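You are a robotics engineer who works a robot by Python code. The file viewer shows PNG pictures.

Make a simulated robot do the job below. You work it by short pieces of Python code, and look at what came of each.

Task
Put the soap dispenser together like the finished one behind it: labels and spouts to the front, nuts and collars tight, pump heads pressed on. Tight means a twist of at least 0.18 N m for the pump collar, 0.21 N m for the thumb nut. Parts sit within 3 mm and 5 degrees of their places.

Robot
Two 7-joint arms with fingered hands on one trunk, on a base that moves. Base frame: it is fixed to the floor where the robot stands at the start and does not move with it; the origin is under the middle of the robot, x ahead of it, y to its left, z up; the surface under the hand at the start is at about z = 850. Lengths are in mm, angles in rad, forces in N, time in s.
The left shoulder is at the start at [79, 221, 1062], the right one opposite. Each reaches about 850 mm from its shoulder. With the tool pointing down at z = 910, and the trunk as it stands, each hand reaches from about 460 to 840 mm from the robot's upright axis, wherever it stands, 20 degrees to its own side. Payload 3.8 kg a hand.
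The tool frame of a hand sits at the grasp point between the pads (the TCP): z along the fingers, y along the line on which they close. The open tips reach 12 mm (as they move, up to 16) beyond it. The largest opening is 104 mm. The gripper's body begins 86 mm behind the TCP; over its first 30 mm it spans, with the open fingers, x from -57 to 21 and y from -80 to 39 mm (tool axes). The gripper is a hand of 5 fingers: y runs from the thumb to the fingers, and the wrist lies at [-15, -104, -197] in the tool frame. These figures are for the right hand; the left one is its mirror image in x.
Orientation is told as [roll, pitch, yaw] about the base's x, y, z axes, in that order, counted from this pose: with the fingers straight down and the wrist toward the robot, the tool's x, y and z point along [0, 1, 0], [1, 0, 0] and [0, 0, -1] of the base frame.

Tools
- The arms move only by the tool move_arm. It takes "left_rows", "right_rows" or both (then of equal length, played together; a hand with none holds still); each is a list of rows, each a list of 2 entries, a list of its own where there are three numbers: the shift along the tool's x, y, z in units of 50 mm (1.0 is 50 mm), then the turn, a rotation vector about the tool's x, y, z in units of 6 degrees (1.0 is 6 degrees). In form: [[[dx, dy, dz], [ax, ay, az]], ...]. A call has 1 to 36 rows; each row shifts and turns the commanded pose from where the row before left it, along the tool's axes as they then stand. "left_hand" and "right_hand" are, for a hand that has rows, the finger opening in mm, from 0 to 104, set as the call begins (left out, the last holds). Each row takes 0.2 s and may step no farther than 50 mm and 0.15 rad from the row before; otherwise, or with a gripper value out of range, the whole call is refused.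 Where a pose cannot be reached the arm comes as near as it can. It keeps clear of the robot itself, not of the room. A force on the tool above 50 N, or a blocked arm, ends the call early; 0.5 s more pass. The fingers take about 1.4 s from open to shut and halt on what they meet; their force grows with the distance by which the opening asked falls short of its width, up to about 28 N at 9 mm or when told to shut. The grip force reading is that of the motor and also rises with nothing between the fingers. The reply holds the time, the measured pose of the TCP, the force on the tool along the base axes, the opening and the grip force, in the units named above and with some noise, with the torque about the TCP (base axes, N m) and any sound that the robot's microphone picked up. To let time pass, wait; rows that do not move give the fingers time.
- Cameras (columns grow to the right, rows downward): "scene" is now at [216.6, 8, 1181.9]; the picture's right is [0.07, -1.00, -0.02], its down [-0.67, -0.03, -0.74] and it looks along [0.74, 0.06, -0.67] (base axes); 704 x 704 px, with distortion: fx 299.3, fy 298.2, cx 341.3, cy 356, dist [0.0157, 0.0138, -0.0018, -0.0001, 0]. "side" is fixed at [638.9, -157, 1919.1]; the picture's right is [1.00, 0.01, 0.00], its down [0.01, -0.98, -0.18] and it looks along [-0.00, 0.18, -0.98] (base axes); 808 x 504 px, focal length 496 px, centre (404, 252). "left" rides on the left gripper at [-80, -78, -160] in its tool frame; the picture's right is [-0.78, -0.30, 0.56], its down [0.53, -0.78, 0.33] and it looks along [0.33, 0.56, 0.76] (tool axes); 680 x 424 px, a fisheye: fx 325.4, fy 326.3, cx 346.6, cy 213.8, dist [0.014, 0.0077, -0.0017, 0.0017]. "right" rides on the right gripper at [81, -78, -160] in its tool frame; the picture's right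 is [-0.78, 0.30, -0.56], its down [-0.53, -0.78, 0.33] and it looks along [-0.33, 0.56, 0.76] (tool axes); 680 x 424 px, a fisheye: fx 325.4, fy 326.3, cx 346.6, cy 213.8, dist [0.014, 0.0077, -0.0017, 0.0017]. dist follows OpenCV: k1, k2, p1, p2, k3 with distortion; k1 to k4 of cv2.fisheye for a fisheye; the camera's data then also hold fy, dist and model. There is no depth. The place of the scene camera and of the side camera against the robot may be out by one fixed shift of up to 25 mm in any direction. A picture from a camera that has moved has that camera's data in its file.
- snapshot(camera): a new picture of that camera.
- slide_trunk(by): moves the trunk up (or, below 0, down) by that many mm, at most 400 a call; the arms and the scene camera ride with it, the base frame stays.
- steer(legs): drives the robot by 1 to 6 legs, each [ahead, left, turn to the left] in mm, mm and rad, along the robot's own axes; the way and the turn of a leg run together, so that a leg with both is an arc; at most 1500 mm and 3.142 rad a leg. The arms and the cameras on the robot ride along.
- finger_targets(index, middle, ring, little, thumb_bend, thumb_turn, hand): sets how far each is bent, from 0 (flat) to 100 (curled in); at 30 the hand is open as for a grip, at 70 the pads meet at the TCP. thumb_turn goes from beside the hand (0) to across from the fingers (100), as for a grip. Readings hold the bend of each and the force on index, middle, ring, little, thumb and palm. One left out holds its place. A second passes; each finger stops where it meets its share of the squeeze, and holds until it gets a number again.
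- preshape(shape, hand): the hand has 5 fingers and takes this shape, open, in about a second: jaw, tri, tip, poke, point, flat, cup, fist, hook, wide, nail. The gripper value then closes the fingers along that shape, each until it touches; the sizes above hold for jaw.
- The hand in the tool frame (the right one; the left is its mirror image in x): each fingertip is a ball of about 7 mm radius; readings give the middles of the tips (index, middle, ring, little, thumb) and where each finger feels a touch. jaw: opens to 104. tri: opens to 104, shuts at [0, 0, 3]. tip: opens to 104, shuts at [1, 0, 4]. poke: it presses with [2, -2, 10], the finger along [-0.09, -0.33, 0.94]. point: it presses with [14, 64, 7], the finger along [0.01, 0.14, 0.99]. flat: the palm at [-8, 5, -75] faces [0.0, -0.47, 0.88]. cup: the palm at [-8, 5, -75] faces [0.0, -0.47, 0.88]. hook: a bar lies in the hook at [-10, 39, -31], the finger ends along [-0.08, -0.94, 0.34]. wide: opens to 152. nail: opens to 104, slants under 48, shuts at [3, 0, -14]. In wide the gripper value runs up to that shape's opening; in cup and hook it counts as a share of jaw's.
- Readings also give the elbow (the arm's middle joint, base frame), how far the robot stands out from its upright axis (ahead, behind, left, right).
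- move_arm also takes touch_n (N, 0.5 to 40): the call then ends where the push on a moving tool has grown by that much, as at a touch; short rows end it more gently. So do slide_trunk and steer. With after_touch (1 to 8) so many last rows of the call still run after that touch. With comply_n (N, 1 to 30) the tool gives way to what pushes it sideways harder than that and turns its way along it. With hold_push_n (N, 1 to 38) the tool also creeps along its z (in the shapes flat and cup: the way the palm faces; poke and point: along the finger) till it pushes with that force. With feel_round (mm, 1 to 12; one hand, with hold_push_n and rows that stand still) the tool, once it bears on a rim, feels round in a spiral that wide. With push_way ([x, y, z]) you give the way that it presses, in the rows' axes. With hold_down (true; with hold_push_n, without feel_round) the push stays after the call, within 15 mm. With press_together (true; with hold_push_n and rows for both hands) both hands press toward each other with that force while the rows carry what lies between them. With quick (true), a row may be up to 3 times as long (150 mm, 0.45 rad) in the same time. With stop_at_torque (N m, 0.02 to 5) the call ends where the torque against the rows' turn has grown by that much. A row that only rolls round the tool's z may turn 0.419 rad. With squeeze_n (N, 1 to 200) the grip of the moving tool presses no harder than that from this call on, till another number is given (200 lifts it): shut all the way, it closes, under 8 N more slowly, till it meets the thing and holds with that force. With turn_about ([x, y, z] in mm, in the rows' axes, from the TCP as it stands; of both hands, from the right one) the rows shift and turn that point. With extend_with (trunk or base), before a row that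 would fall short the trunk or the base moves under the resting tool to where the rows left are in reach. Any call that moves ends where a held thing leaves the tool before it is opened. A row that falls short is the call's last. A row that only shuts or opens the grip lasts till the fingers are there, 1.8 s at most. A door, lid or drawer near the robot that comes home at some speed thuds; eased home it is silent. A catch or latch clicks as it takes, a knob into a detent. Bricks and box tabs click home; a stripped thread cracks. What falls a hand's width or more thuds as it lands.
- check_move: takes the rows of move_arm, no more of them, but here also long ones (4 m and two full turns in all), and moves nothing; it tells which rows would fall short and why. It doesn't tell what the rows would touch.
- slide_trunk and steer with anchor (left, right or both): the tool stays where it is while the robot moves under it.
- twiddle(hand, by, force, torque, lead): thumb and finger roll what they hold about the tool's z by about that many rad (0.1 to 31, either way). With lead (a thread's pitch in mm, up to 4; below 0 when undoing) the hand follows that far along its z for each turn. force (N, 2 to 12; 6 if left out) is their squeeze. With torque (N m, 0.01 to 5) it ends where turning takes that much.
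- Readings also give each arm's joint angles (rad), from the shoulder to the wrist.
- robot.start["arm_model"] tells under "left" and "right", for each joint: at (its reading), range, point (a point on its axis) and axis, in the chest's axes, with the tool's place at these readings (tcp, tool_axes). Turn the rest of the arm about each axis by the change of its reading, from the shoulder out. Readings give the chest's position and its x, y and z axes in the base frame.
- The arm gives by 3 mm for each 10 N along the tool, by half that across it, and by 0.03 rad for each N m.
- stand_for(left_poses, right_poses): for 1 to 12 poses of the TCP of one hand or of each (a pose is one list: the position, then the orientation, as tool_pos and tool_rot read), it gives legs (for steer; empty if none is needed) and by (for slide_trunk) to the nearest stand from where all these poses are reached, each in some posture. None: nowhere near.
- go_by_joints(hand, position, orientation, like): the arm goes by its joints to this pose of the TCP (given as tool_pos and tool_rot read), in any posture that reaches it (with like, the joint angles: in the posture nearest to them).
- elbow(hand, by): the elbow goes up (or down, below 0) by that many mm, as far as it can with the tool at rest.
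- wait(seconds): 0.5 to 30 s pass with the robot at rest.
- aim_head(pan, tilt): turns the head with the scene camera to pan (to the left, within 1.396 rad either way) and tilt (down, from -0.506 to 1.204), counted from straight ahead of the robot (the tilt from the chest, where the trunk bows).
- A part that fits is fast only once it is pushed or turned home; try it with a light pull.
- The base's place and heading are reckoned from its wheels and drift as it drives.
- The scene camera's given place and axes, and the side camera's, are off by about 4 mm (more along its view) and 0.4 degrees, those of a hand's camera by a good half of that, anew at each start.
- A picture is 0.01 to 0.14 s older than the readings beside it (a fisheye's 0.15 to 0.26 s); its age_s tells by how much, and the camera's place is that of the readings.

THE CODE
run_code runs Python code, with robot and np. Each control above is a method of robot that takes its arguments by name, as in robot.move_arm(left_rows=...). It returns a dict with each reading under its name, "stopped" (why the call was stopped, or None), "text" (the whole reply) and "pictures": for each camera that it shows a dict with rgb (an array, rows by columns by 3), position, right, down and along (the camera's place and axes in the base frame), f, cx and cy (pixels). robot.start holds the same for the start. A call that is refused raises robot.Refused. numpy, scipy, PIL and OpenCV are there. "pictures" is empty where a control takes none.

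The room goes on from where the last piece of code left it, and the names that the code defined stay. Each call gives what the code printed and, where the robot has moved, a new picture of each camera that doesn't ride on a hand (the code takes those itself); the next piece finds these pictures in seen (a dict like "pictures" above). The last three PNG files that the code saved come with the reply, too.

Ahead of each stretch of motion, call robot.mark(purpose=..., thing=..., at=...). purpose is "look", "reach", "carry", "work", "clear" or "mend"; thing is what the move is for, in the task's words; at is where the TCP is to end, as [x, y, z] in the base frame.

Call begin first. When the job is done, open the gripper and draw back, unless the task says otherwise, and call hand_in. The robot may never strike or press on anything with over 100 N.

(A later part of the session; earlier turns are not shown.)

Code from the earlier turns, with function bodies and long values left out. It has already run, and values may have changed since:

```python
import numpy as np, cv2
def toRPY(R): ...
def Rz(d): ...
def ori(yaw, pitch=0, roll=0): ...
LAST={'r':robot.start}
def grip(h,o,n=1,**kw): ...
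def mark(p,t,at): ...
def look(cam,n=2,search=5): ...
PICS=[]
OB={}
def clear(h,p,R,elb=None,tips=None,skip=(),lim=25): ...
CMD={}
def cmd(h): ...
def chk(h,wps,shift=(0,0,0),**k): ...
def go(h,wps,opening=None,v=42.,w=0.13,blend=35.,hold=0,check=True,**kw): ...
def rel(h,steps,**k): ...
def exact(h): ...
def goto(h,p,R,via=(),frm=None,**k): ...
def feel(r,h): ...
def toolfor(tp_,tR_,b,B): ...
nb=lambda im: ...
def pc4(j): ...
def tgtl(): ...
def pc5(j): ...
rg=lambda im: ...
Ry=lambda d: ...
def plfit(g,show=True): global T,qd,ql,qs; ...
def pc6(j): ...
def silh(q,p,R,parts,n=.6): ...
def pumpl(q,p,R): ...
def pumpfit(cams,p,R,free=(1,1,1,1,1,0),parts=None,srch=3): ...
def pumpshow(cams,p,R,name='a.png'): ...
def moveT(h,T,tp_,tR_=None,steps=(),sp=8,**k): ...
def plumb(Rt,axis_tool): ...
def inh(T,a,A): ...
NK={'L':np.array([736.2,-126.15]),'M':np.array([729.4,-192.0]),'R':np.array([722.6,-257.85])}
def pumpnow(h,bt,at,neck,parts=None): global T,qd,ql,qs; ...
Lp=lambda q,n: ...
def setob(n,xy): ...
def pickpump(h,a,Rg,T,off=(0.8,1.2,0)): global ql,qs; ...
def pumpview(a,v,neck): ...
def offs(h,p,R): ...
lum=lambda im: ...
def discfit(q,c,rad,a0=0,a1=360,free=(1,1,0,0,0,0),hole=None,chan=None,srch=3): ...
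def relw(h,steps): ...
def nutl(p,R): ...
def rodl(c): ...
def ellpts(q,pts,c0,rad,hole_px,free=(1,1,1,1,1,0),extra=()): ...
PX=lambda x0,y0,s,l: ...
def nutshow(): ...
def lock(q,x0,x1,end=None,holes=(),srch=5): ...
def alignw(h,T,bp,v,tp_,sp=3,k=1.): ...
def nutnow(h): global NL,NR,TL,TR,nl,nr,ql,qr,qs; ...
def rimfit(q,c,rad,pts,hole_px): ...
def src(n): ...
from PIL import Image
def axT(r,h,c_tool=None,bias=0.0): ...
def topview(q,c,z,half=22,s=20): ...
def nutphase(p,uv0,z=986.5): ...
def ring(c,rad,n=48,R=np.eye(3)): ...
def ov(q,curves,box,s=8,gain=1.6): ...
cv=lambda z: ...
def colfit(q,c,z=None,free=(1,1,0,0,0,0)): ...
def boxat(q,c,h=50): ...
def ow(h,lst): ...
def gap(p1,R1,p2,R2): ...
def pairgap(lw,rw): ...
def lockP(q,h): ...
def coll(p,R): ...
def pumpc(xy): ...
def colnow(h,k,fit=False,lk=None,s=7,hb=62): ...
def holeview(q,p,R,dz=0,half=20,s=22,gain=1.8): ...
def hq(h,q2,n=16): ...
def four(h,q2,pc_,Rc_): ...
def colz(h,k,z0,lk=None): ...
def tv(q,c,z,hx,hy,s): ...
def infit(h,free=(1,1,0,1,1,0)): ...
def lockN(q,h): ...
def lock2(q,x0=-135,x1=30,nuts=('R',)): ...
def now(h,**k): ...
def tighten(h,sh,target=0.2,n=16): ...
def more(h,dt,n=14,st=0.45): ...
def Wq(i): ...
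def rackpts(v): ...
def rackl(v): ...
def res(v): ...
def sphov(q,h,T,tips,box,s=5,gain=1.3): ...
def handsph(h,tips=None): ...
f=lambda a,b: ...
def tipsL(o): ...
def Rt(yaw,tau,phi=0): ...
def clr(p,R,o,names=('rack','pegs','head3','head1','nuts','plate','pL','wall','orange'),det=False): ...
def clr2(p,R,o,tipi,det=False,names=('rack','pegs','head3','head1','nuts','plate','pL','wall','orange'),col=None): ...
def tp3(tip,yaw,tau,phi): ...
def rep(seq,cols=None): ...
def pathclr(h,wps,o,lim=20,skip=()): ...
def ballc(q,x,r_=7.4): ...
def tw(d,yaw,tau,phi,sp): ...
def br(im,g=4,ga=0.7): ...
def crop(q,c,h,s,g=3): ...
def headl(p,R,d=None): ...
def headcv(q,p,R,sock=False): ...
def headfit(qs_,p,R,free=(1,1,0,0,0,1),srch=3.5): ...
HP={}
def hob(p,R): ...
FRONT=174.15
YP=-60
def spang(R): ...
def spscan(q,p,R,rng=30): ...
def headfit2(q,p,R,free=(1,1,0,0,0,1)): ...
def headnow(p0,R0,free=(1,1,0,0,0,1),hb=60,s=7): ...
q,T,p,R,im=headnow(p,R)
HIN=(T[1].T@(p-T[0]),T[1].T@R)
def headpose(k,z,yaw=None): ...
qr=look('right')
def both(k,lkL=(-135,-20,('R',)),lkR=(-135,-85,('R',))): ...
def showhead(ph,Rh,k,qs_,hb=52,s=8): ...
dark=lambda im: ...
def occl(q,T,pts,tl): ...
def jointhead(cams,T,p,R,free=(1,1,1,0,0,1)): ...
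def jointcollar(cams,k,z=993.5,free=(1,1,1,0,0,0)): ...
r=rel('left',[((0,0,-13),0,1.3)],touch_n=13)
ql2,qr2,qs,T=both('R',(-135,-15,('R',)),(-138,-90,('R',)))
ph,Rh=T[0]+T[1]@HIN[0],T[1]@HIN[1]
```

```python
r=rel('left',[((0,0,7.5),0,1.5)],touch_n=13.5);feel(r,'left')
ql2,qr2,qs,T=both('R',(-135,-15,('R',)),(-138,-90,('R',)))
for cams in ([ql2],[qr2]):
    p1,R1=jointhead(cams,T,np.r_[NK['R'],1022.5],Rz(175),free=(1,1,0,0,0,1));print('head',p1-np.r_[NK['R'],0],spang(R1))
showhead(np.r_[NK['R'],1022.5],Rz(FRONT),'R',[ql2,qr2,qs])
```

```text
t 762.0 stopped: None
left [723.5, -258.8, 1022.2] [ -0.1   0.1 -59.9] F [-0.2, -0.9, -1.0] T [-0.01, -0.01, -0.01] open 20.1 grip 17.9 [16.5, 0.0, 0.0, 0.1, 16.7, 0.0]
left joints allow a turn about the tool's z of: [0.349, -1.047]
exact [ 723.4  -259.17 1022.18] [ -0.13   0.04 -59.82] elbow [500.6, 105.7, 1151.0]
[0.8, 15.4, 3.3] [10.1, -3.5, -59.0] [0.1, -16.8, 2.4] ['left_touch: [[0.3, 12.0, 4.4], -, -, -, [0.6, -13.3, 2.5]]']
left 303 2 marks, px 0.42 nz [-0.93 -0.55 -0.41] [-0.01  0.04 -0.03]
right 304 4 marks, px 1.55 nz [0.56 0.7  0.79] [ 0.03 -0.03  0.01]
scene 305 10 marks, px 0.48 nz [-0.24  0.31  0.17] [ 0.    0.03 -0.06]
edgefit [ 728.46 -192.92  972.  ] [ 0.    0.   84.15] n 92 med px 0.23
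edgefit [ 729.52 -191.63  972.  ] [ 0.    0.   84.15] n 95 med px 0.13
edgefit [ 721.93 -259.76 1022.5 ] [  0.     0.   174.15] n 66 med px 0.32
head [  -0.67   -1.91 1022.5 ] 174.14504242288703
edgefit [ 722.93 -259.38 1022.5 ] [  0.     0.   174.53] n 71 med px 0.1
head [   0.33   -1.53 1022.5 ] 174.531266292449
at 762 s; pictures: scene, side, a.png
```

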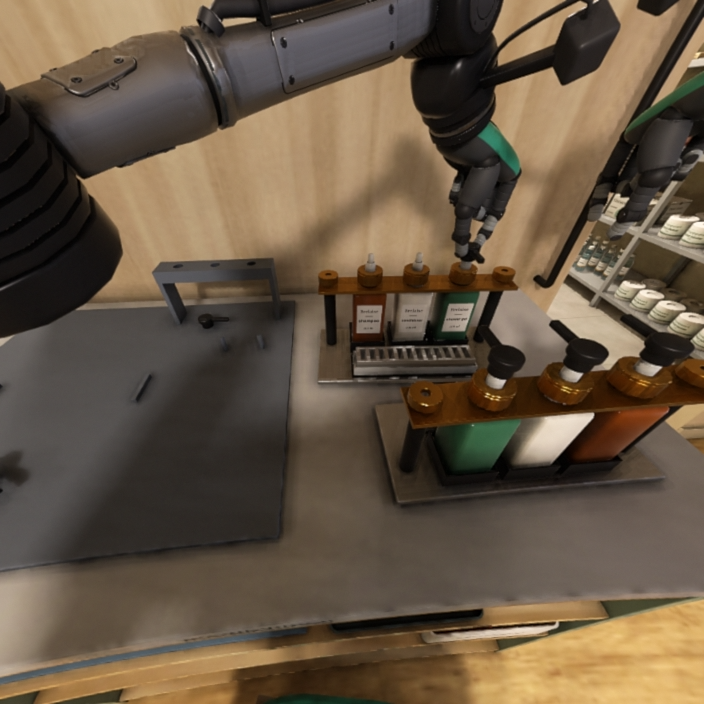

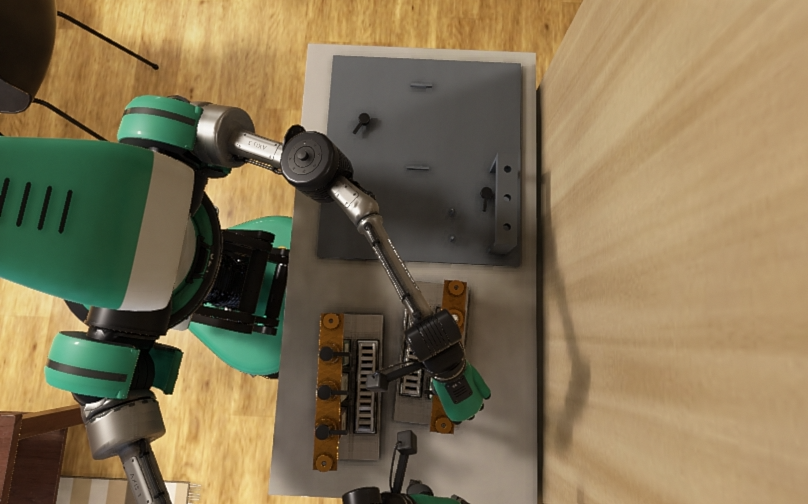

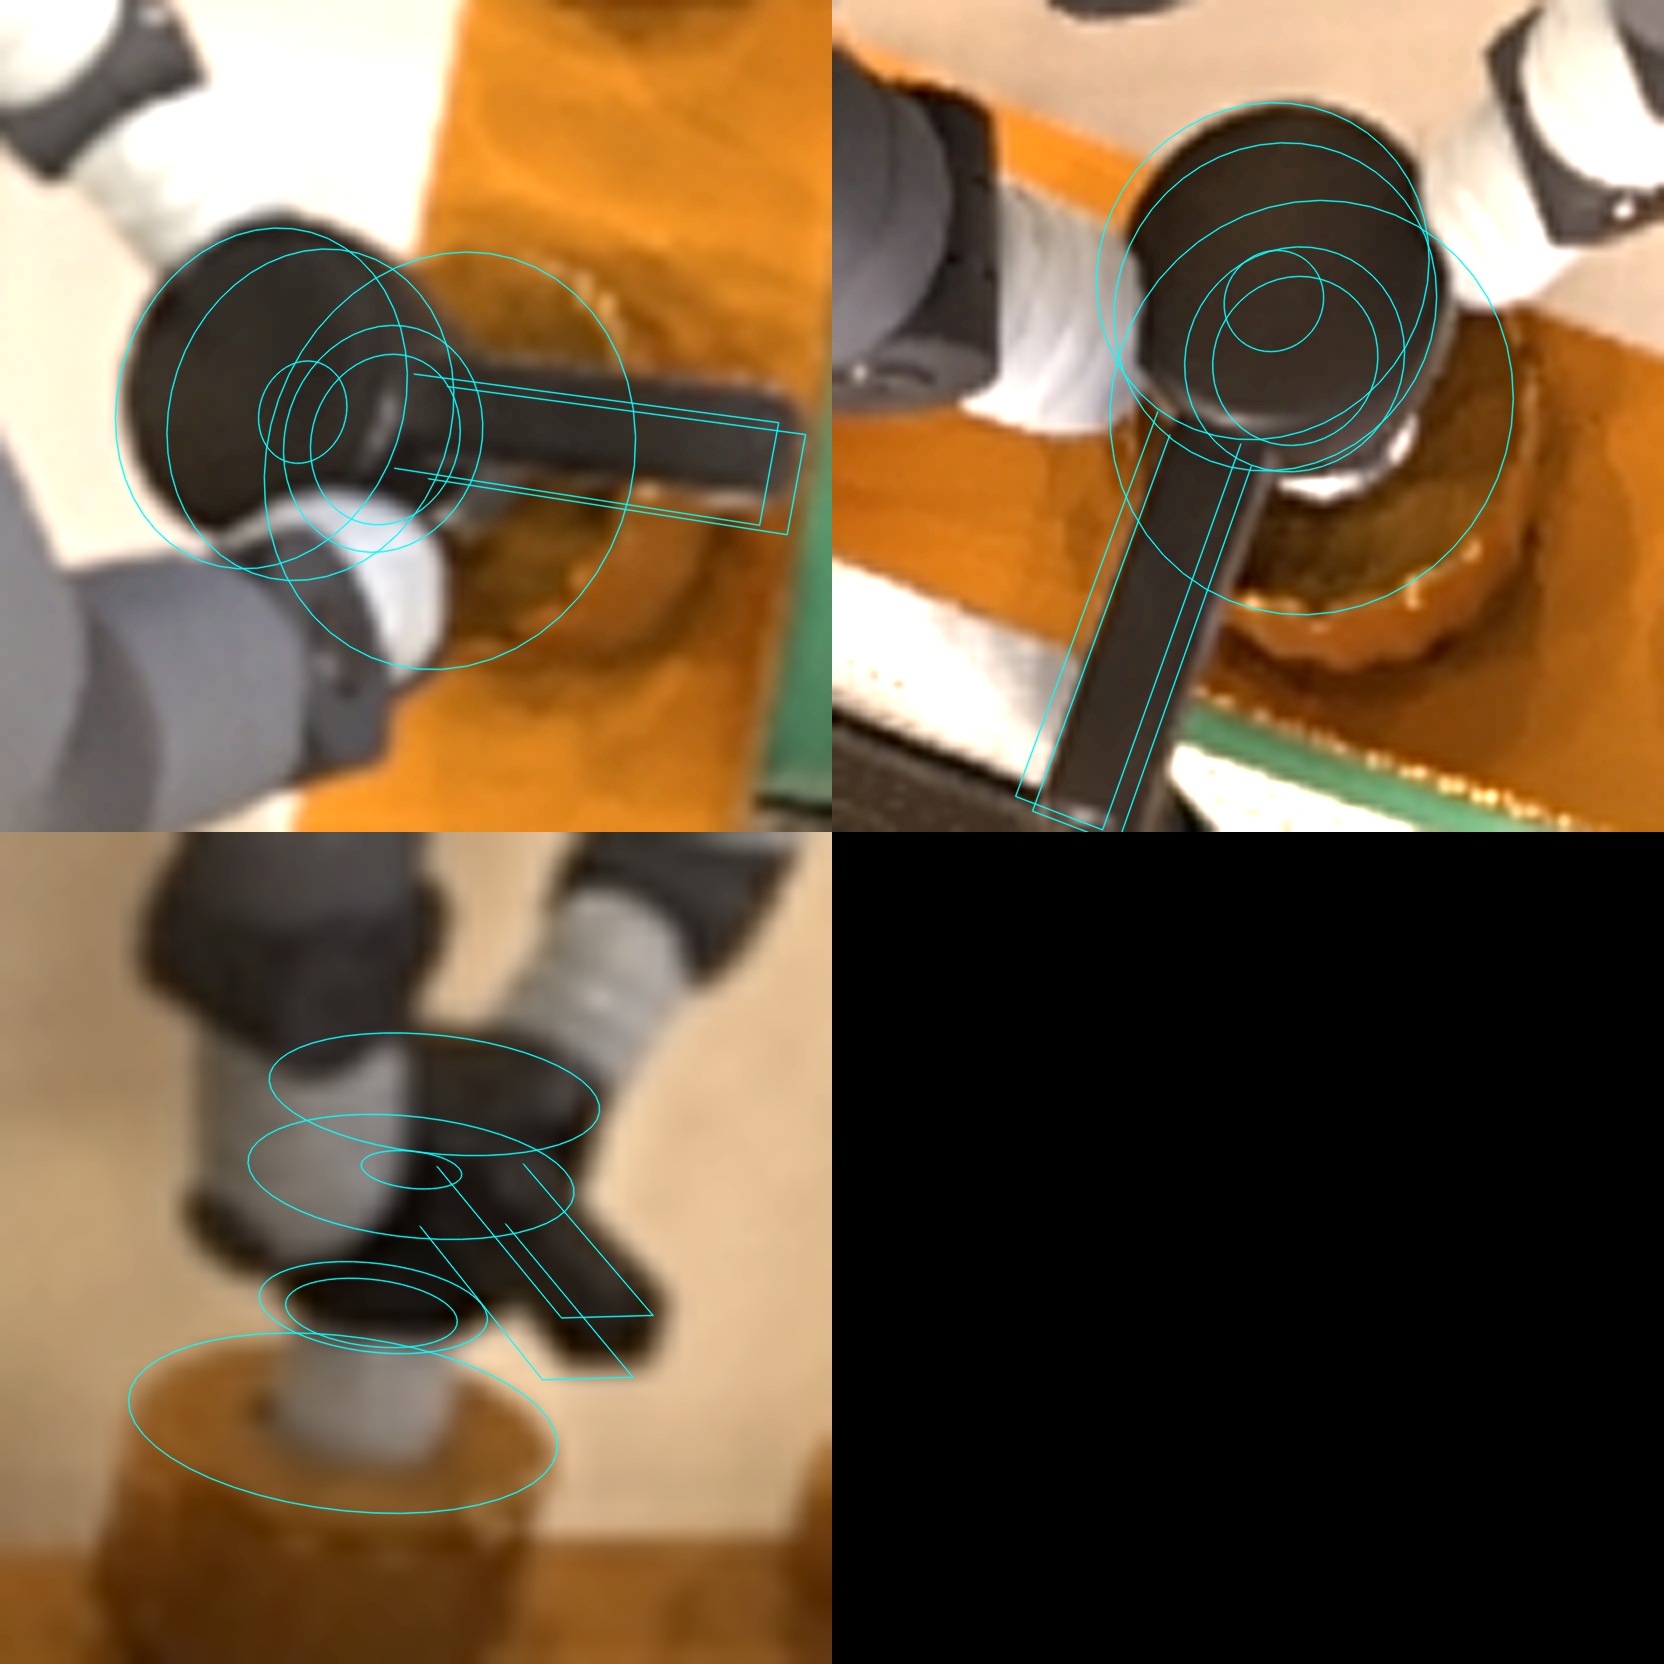

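```python
OB['hR']=hob(np.r_[NK['R'],1023.5],Rz(FRONT))
CMD['left']=None;pl,Rl=exact('left');h2=HP[2][0];y2=YP+(spang(HP[2][1])+360-FRONT);print(y2)
w_=[(pl+[0,0,2],Rl,1.1),(pl+[0,2,35],Rl,20)]
via=[(np.array([690,-120,1062.]),ori(-45)),(np.array([600,150,1010.]),ori(-15)),(np.array([554,305,940.]),ori(y2))];end=(np.r_[h2[:2],899],ori(y2),20)
pathclr('left',w_+via+[end],42,lim=20);print(chk('left',w_+via+[end]))
mark('clear','pump head',pl+[0,0,35])
r=go('left',w_,opening=42)
mark('reach','pump head',np.r_[h2[:2],877.5])
r=goto('left',end[0],end[1],via=via,sp=20)
q,T,p,R,im=headnow(np.r_[h2[:2],877.5],HP[2][1])
qr=look('right');qr2,_=lock2(hq('right',qr,8),-138,-90,('R',));qs=look('scene')
p1,R1=headfit([qr2],np.r_[NK['R'],1023.5],Rz(174));print('R head',p1-np.r_[NK['R'],0],spang(R1))
Image.fromarray(np.vstack([im,ov(qs,[],(320,225,530,330),8,1.2)])).save('a.png')
```

```text
2.0668610190027437
0 [ 723. -259. 1023.] {'pR': (15.6, 41), 'cR': (18.7, 41), 'hR': (7.0, 41)}
1 [ 723. -259. 1024.] {'pR': (15.7, 41), 'cR': (19.8, 41), 'hR': (7.0, 41)}
2 [ 723. -259. 1032.] {'pR': (18.9, 41), 'hR': (8.5, 41)}
3 [ 723. -254. 1049.] {'hR': (18.0, 26)}
20 [551. 319. 905.] {'head2': (19.8, 26)}
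21 [551. 322. 899.] {'head2': (15.2, 26)}
left hand would fall short: row 21 (row 21: joint 4 at its end (1 is at the shoulder); short by 17.0 mm and 0.0 rad; the last pose is in reach with the trunk moved by 50.0 mm; with extend_with the robot looks for a place from which the rows are in reach) | 
t 764.6 stopped: None
left [722.8, -258.6, 1057.7] [ -0.1   0.1 -59.9] F [0.4, -0.8, 0.9] T [-0.04, -0.03, 0.01] open 42.1 grip 0.1 [0.0, 0.0, 0.0, 0.0, 0.0, 0.0]
left joints allow a turn about the tool's z of: [0.175, -1.047]
exact [ 723.26 -257.86 1056.76] [ -0.13   0.02 -59.84] elbow [491.7, 92.5, 1161.3]
Traceback (most recent call last):
  File "code233", line 10, in <module>
    r=goto('left',end[0],end[1],via=via,sp=20)
  File "code43", line 10, in goto
    return go(h,wps,**k)
Exception: left hand would fall short: row 18 (row 18: joint 4 at its end (1 is at the shoulder); short by 9.0 mm and 0.0 rad; the last pose is in reach with the trunk moved by 50.0 mm; with extend_with the robot looks for a place from which the rows are in reach) |
at 765 s; pictures: scene, side
```

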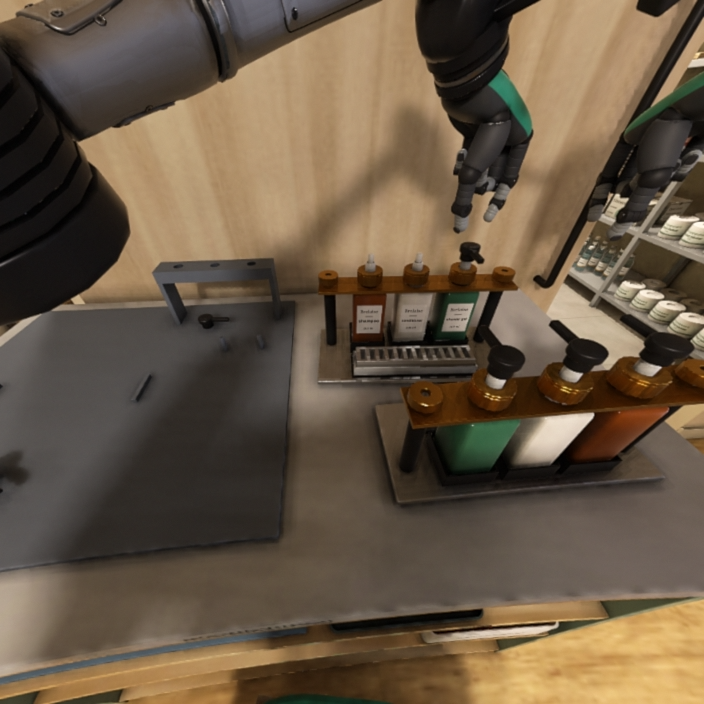

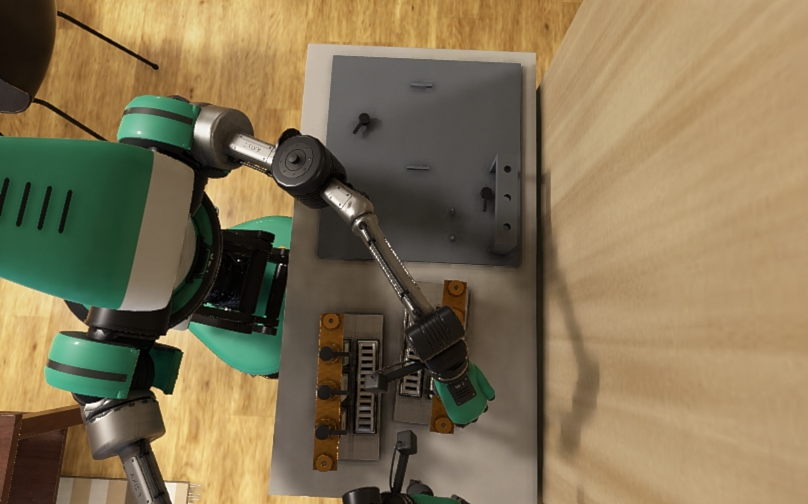

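```python
import inspect
print(cmd('left'),exact('left')[0])
for ps in [2,-8,-15,-22,-30]:
    R=ori(ps);P=np.array([550.8,321.6,877.5])
    w=[((690,-120,1062),ori(-45)),((600,150,1010),ori((ps-15)/2 if ps>-15 else ps)),((554,305,940),R),(P+[0,0,21.5],R),(P,R)]
    print(ps,chk('left',ow('left',w)))
```

```text
(array([ 723.4 , -257.17, 1057.18]), array([[ 0.86,  0.5 , -0.  ],
       [ 0.5 , -0.86, -0.  ],
       [-0.  , -0.  , -1.  ]])) [ 723.25 -257.87 1056.77]
2 left hand would fall short: row 18 (row 18: joint 4 at its end (1 is at the shoulder); short by 30.0 mm and 0.0 rad; the last pose is in reach with the trunk moved by 50.0 mm; with extend_with the robot looks for a place from which the rows are in reach) | 
-8 every row is in reach | 
-15 every row is in reach | 
-22 every row is in reach | 
-30 every row is in reach |
at 765 s; pictures: scene, side
```

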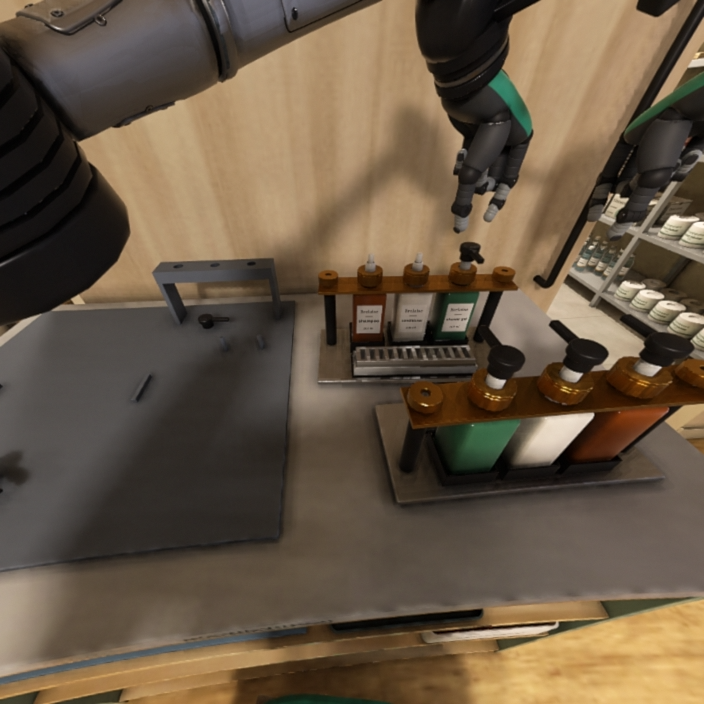

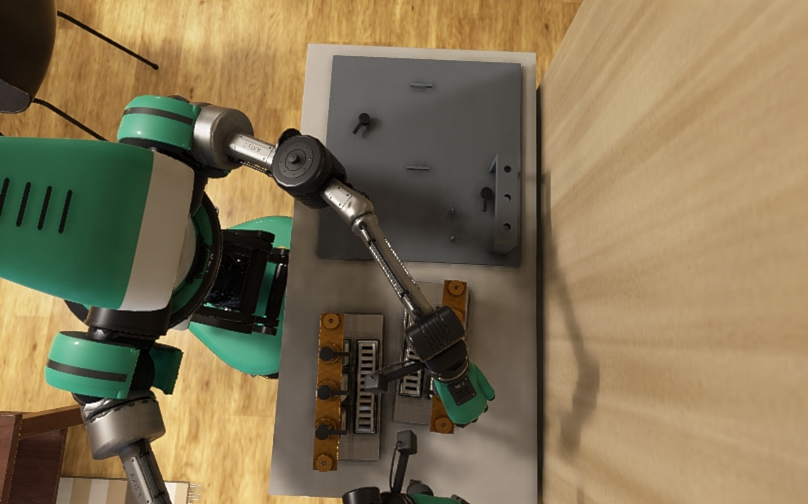

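```python
for ps in [-6,-8,-12]:
    R=ori(ps);P=np.array([550.8,321.6,877.5]);yp=ps-62.05;Rp=ori(yp);Q=np.r_[NK['M'],1044]
    w=[((690,-120,1062),ori(-45)),((600,150,1010),ori(-18)),((554,305,940),R),(P+[0,0,21.5],R),(P,R),(P+[0,0,40],R),((600,180,1020),ori(-25)),((700,-100,1065),ori(yp+10)),(Q,Rp),(Q-[0,0,24],Rp)]
    print(ps,chk('left',ow('left',w)))
    print(clear('left',Q-[0,0,23],Rp,None,tipsL(12),lim=25),clear('left',Q-[0,0,16],Rp,None,tipsL(42),lim=25))
    pr,Rr=exact('right');print('gap',gap(Q-[0,0,23],Rp,pr,Rr))
pathclr('left',ow('left',[((690,-120,1062),ori(-45)),((600,150,1010),ori(-18)),((554,305,940),ori(-10)),((550.8,321.6,899),ori(-10))]),42,lim=30)
```

```text
-6 every row is in reach | 
{'white': (21.0, 26), 'pM': (1.5, 26), 'cM': (15.0, 26), 'hR': (22.3, 25)} {'pM': (17.5, 26), 'cM': (23.5, 26), 'hR': (21.0, 25)}
gap 114
-8 every row is in reach | 
{'white': (21.0, 26), 'pM': (1.5, 26), 'cM': (15.0, 26), 'hR': (21.7, 25)} {'pM': (17.5, 26), 'cM': (23.5, 26), 'hR': (20.2, 25)}
gap 117
-12 every row is in reach | 
{'white': (21.0, 26), 'pM': (1.5, 26), 'cM': (15.0, 26), 'hR': (20.8, 25)} {'pM': (17.5, 26), 'cM': (23.5, 26), 'hR': (18.8, 25)}
gap 124
0 [ 720. -245. 1058.] {'hR': (23.0, 26)}
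1 [ 712. -209. 1059.] {'hR': (26.7, 26)}
16 [551. 322. 899.] {'head2': (15.2, 26)}
at 765 s; pictures: scene, side
```

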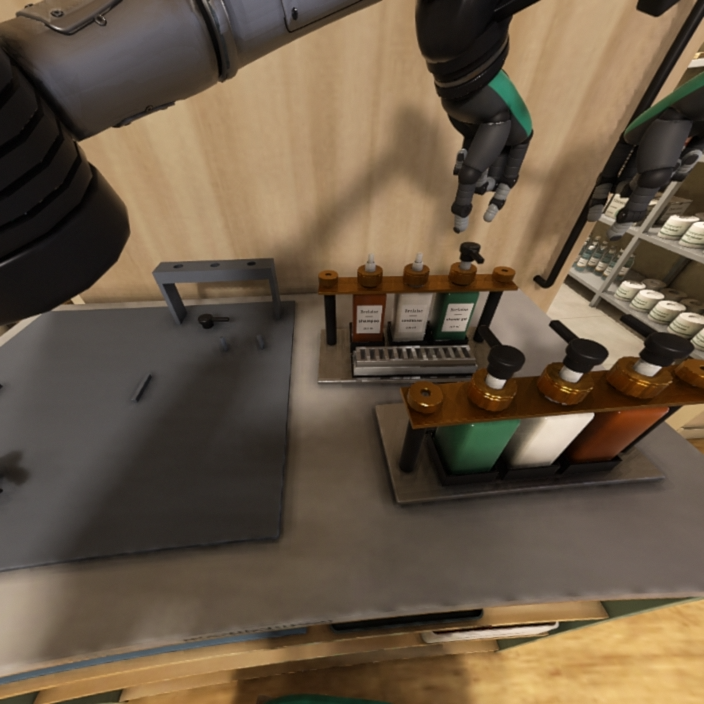

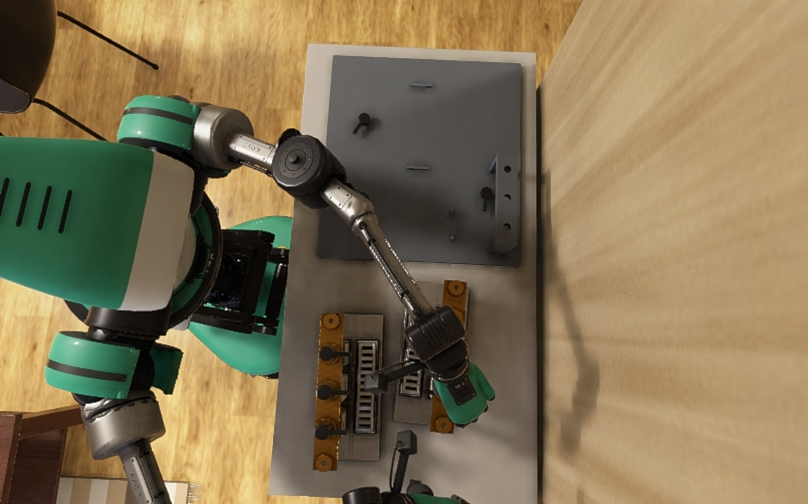

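```python
mark('reach','pump head',[550.8,321.6,877.5])
R=ori(-10)
r=goto('left',(550.8,321.6,899),R,via=[((690,-120,1062),ori(-45)),((600,150,1010),ori(-18)),((554,305,940),R)],opening=42)
q,T,p,Rh,im=headnow(HP[2][0]-[0,0,1.2],HP[2][1]);Image.fromarray(im).save('a.png');print(p)
```

```text
t 768.4 stopped: None
left [550.4, 324.8, 898.9] [  0.1   0.1 -10.4] F [-0.8, 0.3, 0.1] T [-0.02, -0.01, 0.01] open 42.1 grip 0.1 [0.0, 0.0, 0.1, 0.0, 0.0, 0.0]
left joints allow a turn about the tool's z of: [3.142, 0.0]
exact [550.96 323.98 898.78] [  0.1    0.02 -10.35] elbow [162.9, 474.1, 987.0]
left 306 0 marks, px -1.00 nz [0. 0. 0.] [0. 0. 0.]
edgefit [546.94 322.3  877.48] [   0.      0.   -123.78] n 36 med px 0.21
edgefit [546.96 322.27 877.48] [   0.      0.   -122.84] n 75 med px 0.22
TCP [551.52 323.16 898.66] head - TCP [ -4.55  -0.88 -21.18] in tool [-1.72 -4.32 21.17] spout -122.8 hand yaw -10.3
[546.96 322.27 877.48]
at 768 s; pictures: scene, side, a.png
```

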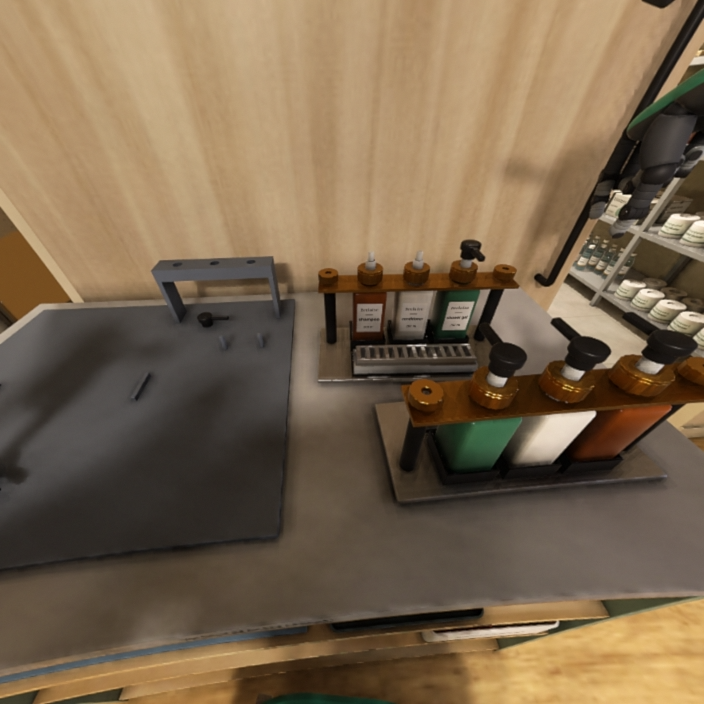

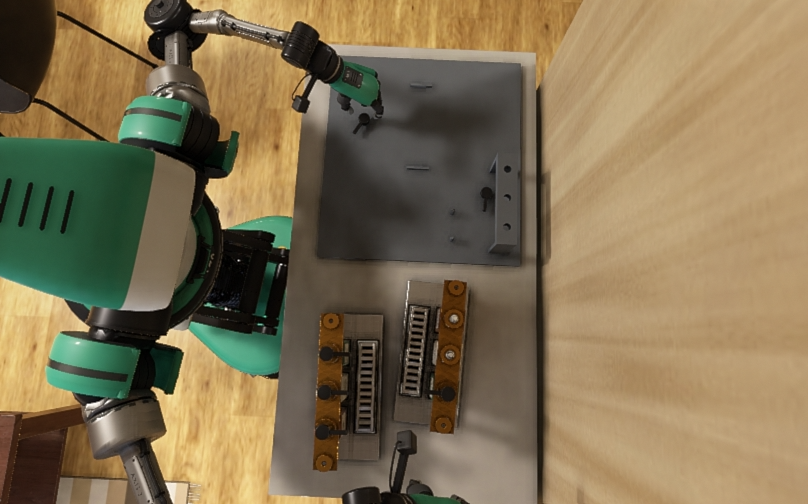

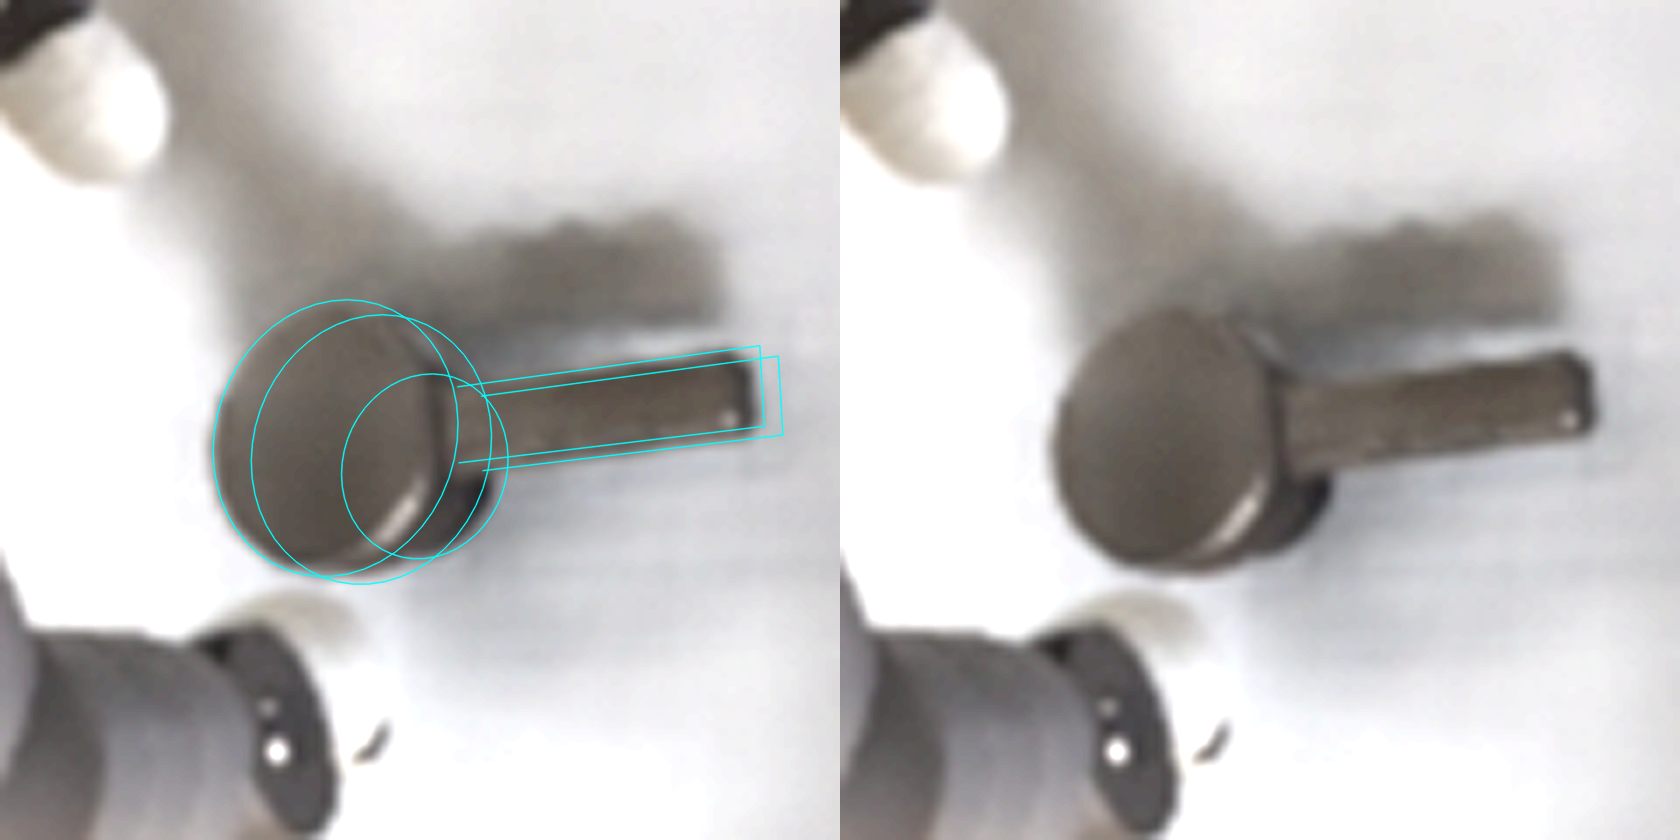

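```python
print('HIN head1',HIN[0])
p2_,R2_=headfit2(q,p,Rh,(1,1,1,0,0,1));print(p2_-T[0])
qs=look('side');b=boxat(qs,p,20)
Image.fromarray(np.hstack([ov(qs,headl(p,Rh),b,20,2.5),ov(qs,[],b,20,2.5)])).save('a.png')
print(LAST['r']['left_fingertips'])
```

```text
HIN head1 [-0.8  -0.97 -0.54]
edgefit [552.63 326.72 866.94] [   0.      0.   -122.84] n 36 med px 0.08
edgefit [551.56 325.95 868.83] [   0.      0.   -122.99] n 76 med px 0.09
[  0.05   2.79 -29.83]
[[0.1, 28.7, 3.8], [9.2, -3.7, -47.4], [24.9, -7.3, -55.2], [35.9, -8.4, -62.0], [-0.4, -30.1, 3.2]]
at 768 s; pictures: a.png
```

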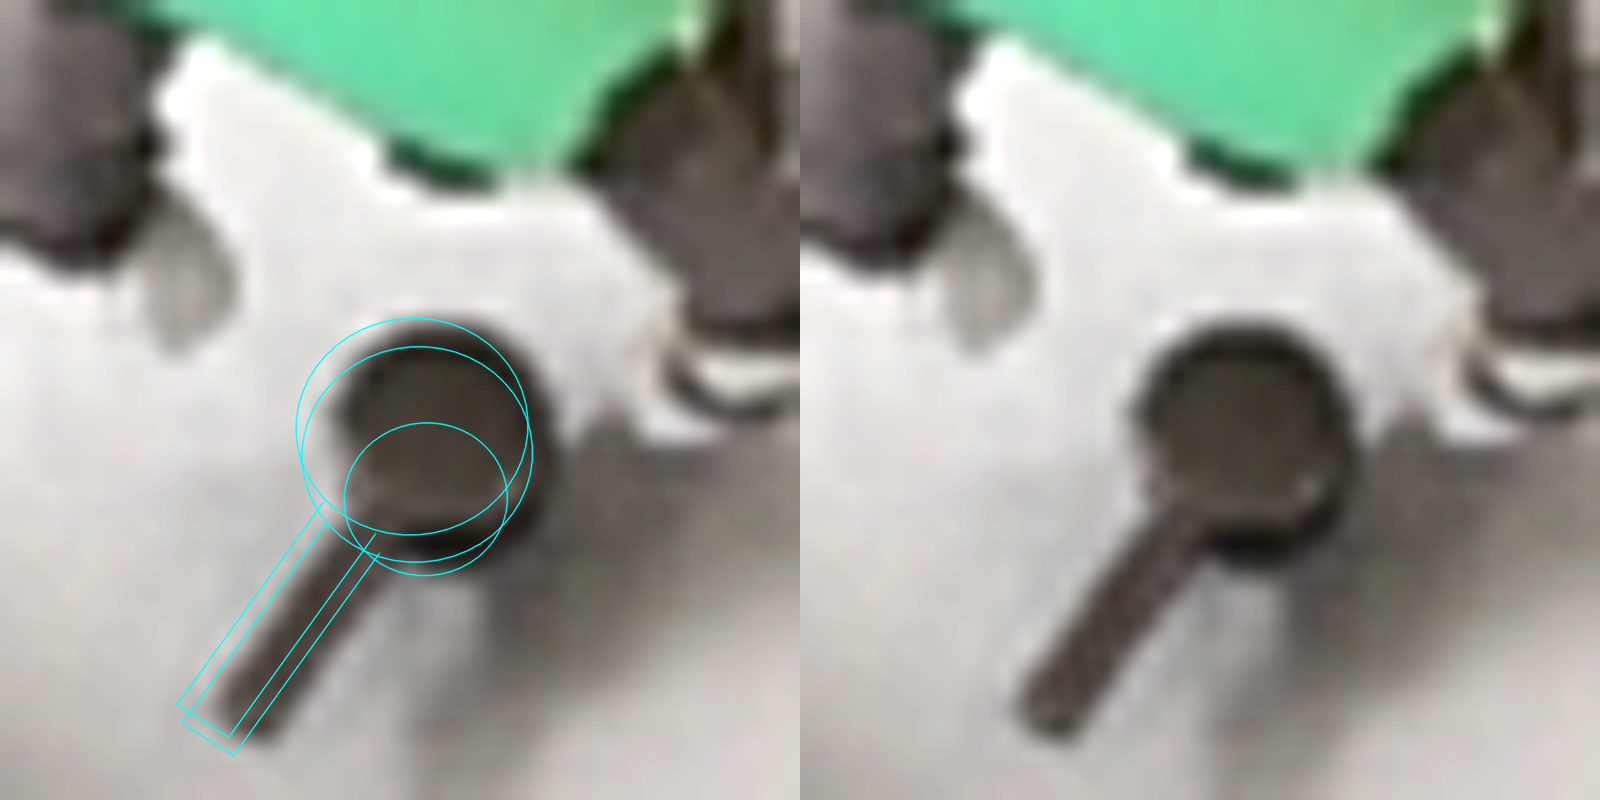

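```python
print(len(PICS),PICS[-1].keys())
for i,rec in list(enumerate(PICS))[-40:]:
    qq=rec.get('q') if 'q' in rec else None
    print(i,{k:(np.round(v,1) if isinstance(v,(float,np.ndarray)) and np.size(v)<4 else type(v).__name__ if not isinstance(v,str) else v) for k,v in rec.items()})
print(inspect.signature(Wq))
```

```text
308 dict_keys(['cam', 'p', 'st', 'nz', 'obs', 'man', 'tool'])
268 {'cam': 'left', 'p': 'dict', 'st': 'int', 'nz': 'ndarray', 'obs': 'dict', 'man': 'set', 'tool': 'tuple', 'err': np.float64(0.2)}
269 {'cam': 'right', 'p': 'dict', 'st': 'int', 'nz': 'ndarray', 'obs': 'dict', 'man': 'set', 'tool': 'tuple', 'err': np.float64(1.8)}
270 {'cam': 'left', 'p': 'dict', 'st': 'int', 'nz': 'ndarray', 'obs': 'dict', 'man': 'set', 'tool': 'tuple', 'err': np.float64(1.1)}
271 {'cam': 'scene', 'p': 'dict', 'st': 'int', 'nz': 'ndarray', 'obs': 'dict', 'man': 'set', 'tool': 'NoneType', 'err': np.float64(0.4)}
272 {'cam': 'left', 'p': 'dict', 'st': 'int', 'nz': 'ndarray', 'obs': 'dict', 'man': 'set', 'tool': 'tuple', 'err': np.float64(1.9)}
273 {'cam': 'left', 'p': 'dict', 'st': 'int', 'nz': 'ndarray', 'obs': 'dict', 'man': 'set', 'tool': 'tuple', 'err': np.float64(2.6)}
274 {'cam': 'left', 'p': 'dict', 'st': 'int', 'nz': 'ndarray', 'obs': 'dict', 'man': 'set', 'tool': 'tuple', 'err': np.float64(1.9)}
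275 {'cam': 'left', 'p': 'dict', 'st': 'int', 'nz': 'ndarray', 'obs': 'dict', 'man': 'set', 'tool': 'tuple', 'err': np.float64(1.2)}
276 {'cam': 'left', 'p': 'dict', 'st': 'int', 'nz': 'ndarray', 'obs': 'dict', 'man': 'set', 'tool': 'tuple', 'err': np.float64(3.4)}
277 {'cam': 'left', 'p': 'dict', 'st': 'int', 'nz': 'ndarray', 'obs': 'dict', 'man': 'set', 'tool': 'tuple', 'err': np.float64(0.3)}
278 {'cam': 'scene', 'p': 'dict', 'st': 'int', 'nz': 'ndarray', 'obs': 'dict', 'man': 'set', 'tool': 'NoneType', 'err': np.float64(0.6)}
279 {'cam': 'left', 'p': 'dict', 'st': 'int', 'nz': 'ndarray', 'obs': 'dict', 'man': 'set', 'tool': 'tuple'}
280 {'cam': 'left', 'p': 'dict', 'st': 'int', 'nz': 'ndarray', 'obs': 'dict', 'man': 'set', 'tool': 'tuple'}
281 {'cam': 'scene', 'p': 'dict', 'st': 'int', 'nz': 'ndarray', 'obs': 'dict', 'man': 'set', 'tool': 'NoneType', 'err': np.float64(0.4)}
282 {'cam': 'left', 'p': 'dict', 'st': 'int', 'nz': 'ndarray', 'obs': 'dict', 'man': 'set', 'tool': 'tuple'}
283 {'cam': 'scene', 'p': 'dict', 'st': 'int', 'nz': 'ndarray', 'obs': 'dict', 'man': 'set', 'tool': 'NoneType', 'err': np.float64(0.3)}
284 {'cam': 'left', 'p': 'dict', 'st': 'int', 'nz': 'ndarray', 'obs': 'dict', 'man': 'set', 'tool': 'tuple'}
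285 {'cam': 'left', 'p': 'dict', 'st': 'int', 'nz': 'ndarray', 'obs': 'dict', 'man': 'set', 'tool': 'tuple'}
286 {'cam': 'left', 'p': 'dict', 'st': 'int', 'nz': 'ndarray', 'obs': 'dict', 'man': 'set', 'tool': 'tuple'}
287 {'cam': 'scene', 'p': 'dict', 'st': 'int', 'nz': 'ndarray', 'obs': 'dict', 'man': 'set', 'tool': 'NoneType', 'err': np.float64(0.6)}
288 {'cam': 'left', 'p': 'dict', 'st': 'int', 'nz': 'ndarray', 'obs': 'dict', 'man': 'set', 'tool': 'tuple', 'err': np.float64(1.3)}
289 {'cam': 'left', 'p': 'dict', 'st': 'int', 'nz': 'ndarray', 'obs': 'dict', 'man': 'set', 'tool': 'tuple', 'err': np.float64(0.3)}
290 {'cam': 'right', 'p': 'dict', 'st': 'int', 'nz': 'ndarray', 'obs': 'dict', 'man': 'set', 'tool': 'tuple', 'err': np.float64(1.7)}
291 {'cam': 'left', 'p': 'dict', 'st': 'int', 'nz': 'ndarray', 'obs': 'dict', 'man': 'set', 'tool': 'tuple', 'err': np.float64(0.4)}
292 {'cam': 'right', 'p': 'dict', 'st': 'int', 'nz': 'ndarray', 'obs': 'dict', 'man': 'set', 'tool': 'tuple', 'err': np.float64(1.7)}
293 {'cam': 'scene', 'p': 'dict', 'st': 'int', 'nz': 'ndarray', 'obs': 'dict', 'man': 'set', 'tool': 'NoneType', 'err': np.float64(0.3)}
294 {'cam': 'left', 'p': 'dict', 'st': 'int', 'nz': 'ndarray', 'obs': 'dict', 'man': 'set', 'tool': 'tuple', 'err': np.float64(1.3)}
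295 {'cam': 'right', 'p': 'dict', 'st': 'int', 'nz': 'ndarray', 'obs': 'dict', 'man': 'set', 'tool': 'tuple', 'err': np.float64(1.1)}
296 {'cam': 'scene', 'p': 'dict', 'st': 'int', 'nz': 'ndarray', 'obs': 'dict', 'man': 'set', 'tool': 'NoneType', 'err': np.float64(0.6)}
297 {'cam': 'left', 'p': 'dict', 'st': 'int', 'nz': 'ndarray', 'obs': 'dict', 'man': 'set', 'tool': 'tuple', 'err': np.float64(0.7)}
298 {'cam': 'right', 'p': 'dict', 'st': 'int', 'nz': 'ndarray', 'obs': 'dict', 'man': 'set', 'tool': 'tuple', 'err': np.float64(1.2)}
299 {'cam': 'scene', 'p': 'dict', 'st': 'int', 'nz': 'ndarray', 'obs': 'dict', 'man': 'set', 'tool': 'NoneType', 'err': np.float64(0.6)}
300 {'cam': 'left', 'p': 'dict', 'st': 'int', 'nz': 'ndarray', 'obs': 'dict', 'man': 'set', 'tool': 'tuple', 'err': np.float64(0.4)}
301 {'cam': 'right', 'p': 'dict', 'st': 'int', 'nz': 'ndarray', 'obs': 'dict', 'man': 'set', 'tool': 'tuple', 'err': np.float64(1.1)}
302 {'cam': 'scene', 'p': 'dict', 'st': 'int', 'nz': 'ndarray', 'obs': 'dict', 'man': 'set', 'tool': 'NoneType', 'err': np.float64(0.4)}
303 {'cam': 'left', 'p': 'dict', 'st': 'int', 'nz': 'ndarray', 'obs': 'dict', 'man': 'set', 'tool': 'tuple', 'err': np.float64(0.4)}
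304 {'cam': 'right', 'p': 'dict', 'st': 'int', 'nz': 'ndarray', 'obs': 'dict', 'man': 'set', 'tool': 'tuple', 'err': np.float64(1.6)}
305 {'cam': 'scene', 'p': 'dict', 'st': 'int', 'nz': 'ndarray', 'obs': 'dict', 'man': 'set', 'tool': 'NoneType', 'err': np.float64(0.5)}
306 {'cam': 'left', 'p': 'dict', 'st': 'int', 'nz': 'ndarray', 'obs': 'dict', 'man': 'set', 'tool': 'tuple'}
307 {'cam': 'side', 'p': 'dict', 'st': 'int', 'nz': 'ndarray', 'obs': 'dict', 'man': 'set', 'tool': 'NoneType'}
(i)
at 768 s; pictures: none, as the robot has not moved
```

```python
ims=[]
for i in (282,284,285,286):
    qq=Wq(i);tl=PICS[i]['tool'];print(i,np.round(tl[0],1),np.round(np.degrees(toRPY(tl[1])),1))
    try:
        pa,Ra=headfit2(qq,*HP[1]);pb,Rb=headfit2(qq,pa,Ra,(1,1,1,0,0,1));print('  fixed',pa,'free',pb)
        ims.append(ov(qq,headl(pa,Ra),boxat(qq,pa+Ra@[10,0,0],60),7,3))
    except Exception as e: print(e)
Image.fromarray(np.vstack([np.hstack(ims[:2]),np.hstack(ims[2:4])])).save('a.png')
```

```text
282 [ 737.1 -125.5  990.6] [ -0.2   0.2 -10.1]
matmul: Input operand 1 has a mismatch in its core dimension 0, with gufunc signature (n?,k),(k,m?)->(n?,m?) (size 3 is different from 0)
284 [679.4  76.6 898.2] [   0.1    0.1 -130.2]
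edgefit [682.45  80.26 877.  ] [  0.    0.  104.7] n 41 med px 0.19
edgefit [682.47  80.26 877.  ] [  0.     0.   103.12] n 81 med px 0.17
edgefit [683.02  72.42 865.63] [  0.     0.   103.12] n 43 med px 0.08
edgefit [682.81  75.41 869.94] [  0.     0.   102.76] n 82 med px 0.15
  fixed [682.47  80.26 877.  ] free [682.81  75.41 869.94]
285 [679.4  76.6 898.2] [   0.1    0.1 -130.2]
edgefit [682.45  80.24 877.  ] [  0.    0.  104.7] n 42 med px 0.19
edgefit [682.45  80.25 877.  ] [  0.     0.   103.09] n 82 med px 0.15
edgefit [682.99  72.81 866.23] [  0.     0.   103.09] n 43 med px 0.08
edgefit [682.76  76.04 870.89] [  0.     0.   102.84] n 82 med px 0.14
  fixed [682.45  80.25 877.  ] free [682.76  76.04 870.89]
286 [681.   77.4 877.7] [   0.1    0.1 -130.1]
edgefit [682.57  77.91 877.  ] [  0.    0.  104.7] n 43 med px 0.2
edgefit [682.56  77.91 877.  ] [  0.     0.   103.25] n 83 med px 0.15
edgefit [682.97  70.26 867.41] [  0.     0.   103.25] n 43 med px 0.15
edgefit [682.76  73.68 871.68] [  0.    0.  102.8] n 83 med px 0.21
  fixed [682.56  77.91 877.  ] free [682.76  73.68 871.68]
Traceback (most recent call last):
  File "code240", line 8, in <module>
    Image.fromarray(np.vstack([np.hstack(ims[:2]),np.hstack(ims[2:4])])).save('a.png')
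                    ~~~~~~~~~^^^^^^^^^^^^^^^^^^^^^^^^^^^^^^^^^^^^^^^^^^
ValueError: all the input array dimensions except for the concatenation axis must match exactly, but along dimension 1, the array at index 0 has size 1680 and the array at index 1 has size 840
at 768 s; pictures: none, as the robot has not moved
```

```python
r=rel('left',[((-3.2,-0.4,-7),0,8),((-3.2,-0.4,-21.3),0,6)],opening=37,touch_n=4)
q,T,p,Rh,im=headnow(p,Rh);Image.fromarray(im).save('a.png');print(p)
```

```text
t 770.2 stopped: None
left [547.5, 322.0, 879.2] [  0.2   0.1 -10.4] F [-0.3, -0.3, -0.5] T [0.02, -0.02, 0.0] open 37.3 grip 0.0 [0.0, 0.0, 0.0, 0.0, 0.0, 0.0]
left joints allow a turn about the tool's z of: [3.491, 0.0]
exact [547.77 321.77 879.3 ] [  0.17   0.13 -10.34] elbow [154.9, 473.1, 982.8]
left 308 0 marks, px -1.00 nz [0. 0. 0.] [0. 0. 0.]
edgefit [551.3  322.17 877.48] [   0.      0.   -122.84] n 41 med px 0.24
edgefit [551.17 322.3  877.48] [   0.      0.   -122.72] n 77 med px 0.23
TCP [548.03 321.55 879.41] head - TCP [ 3.14  0.75 -1.92] in tool [1.3  2.96 1.92] spout -122.7 hand yaw -10.3
[551.17 322.3  877.48]
at 770 s; pictures: scene, side, a.png
```

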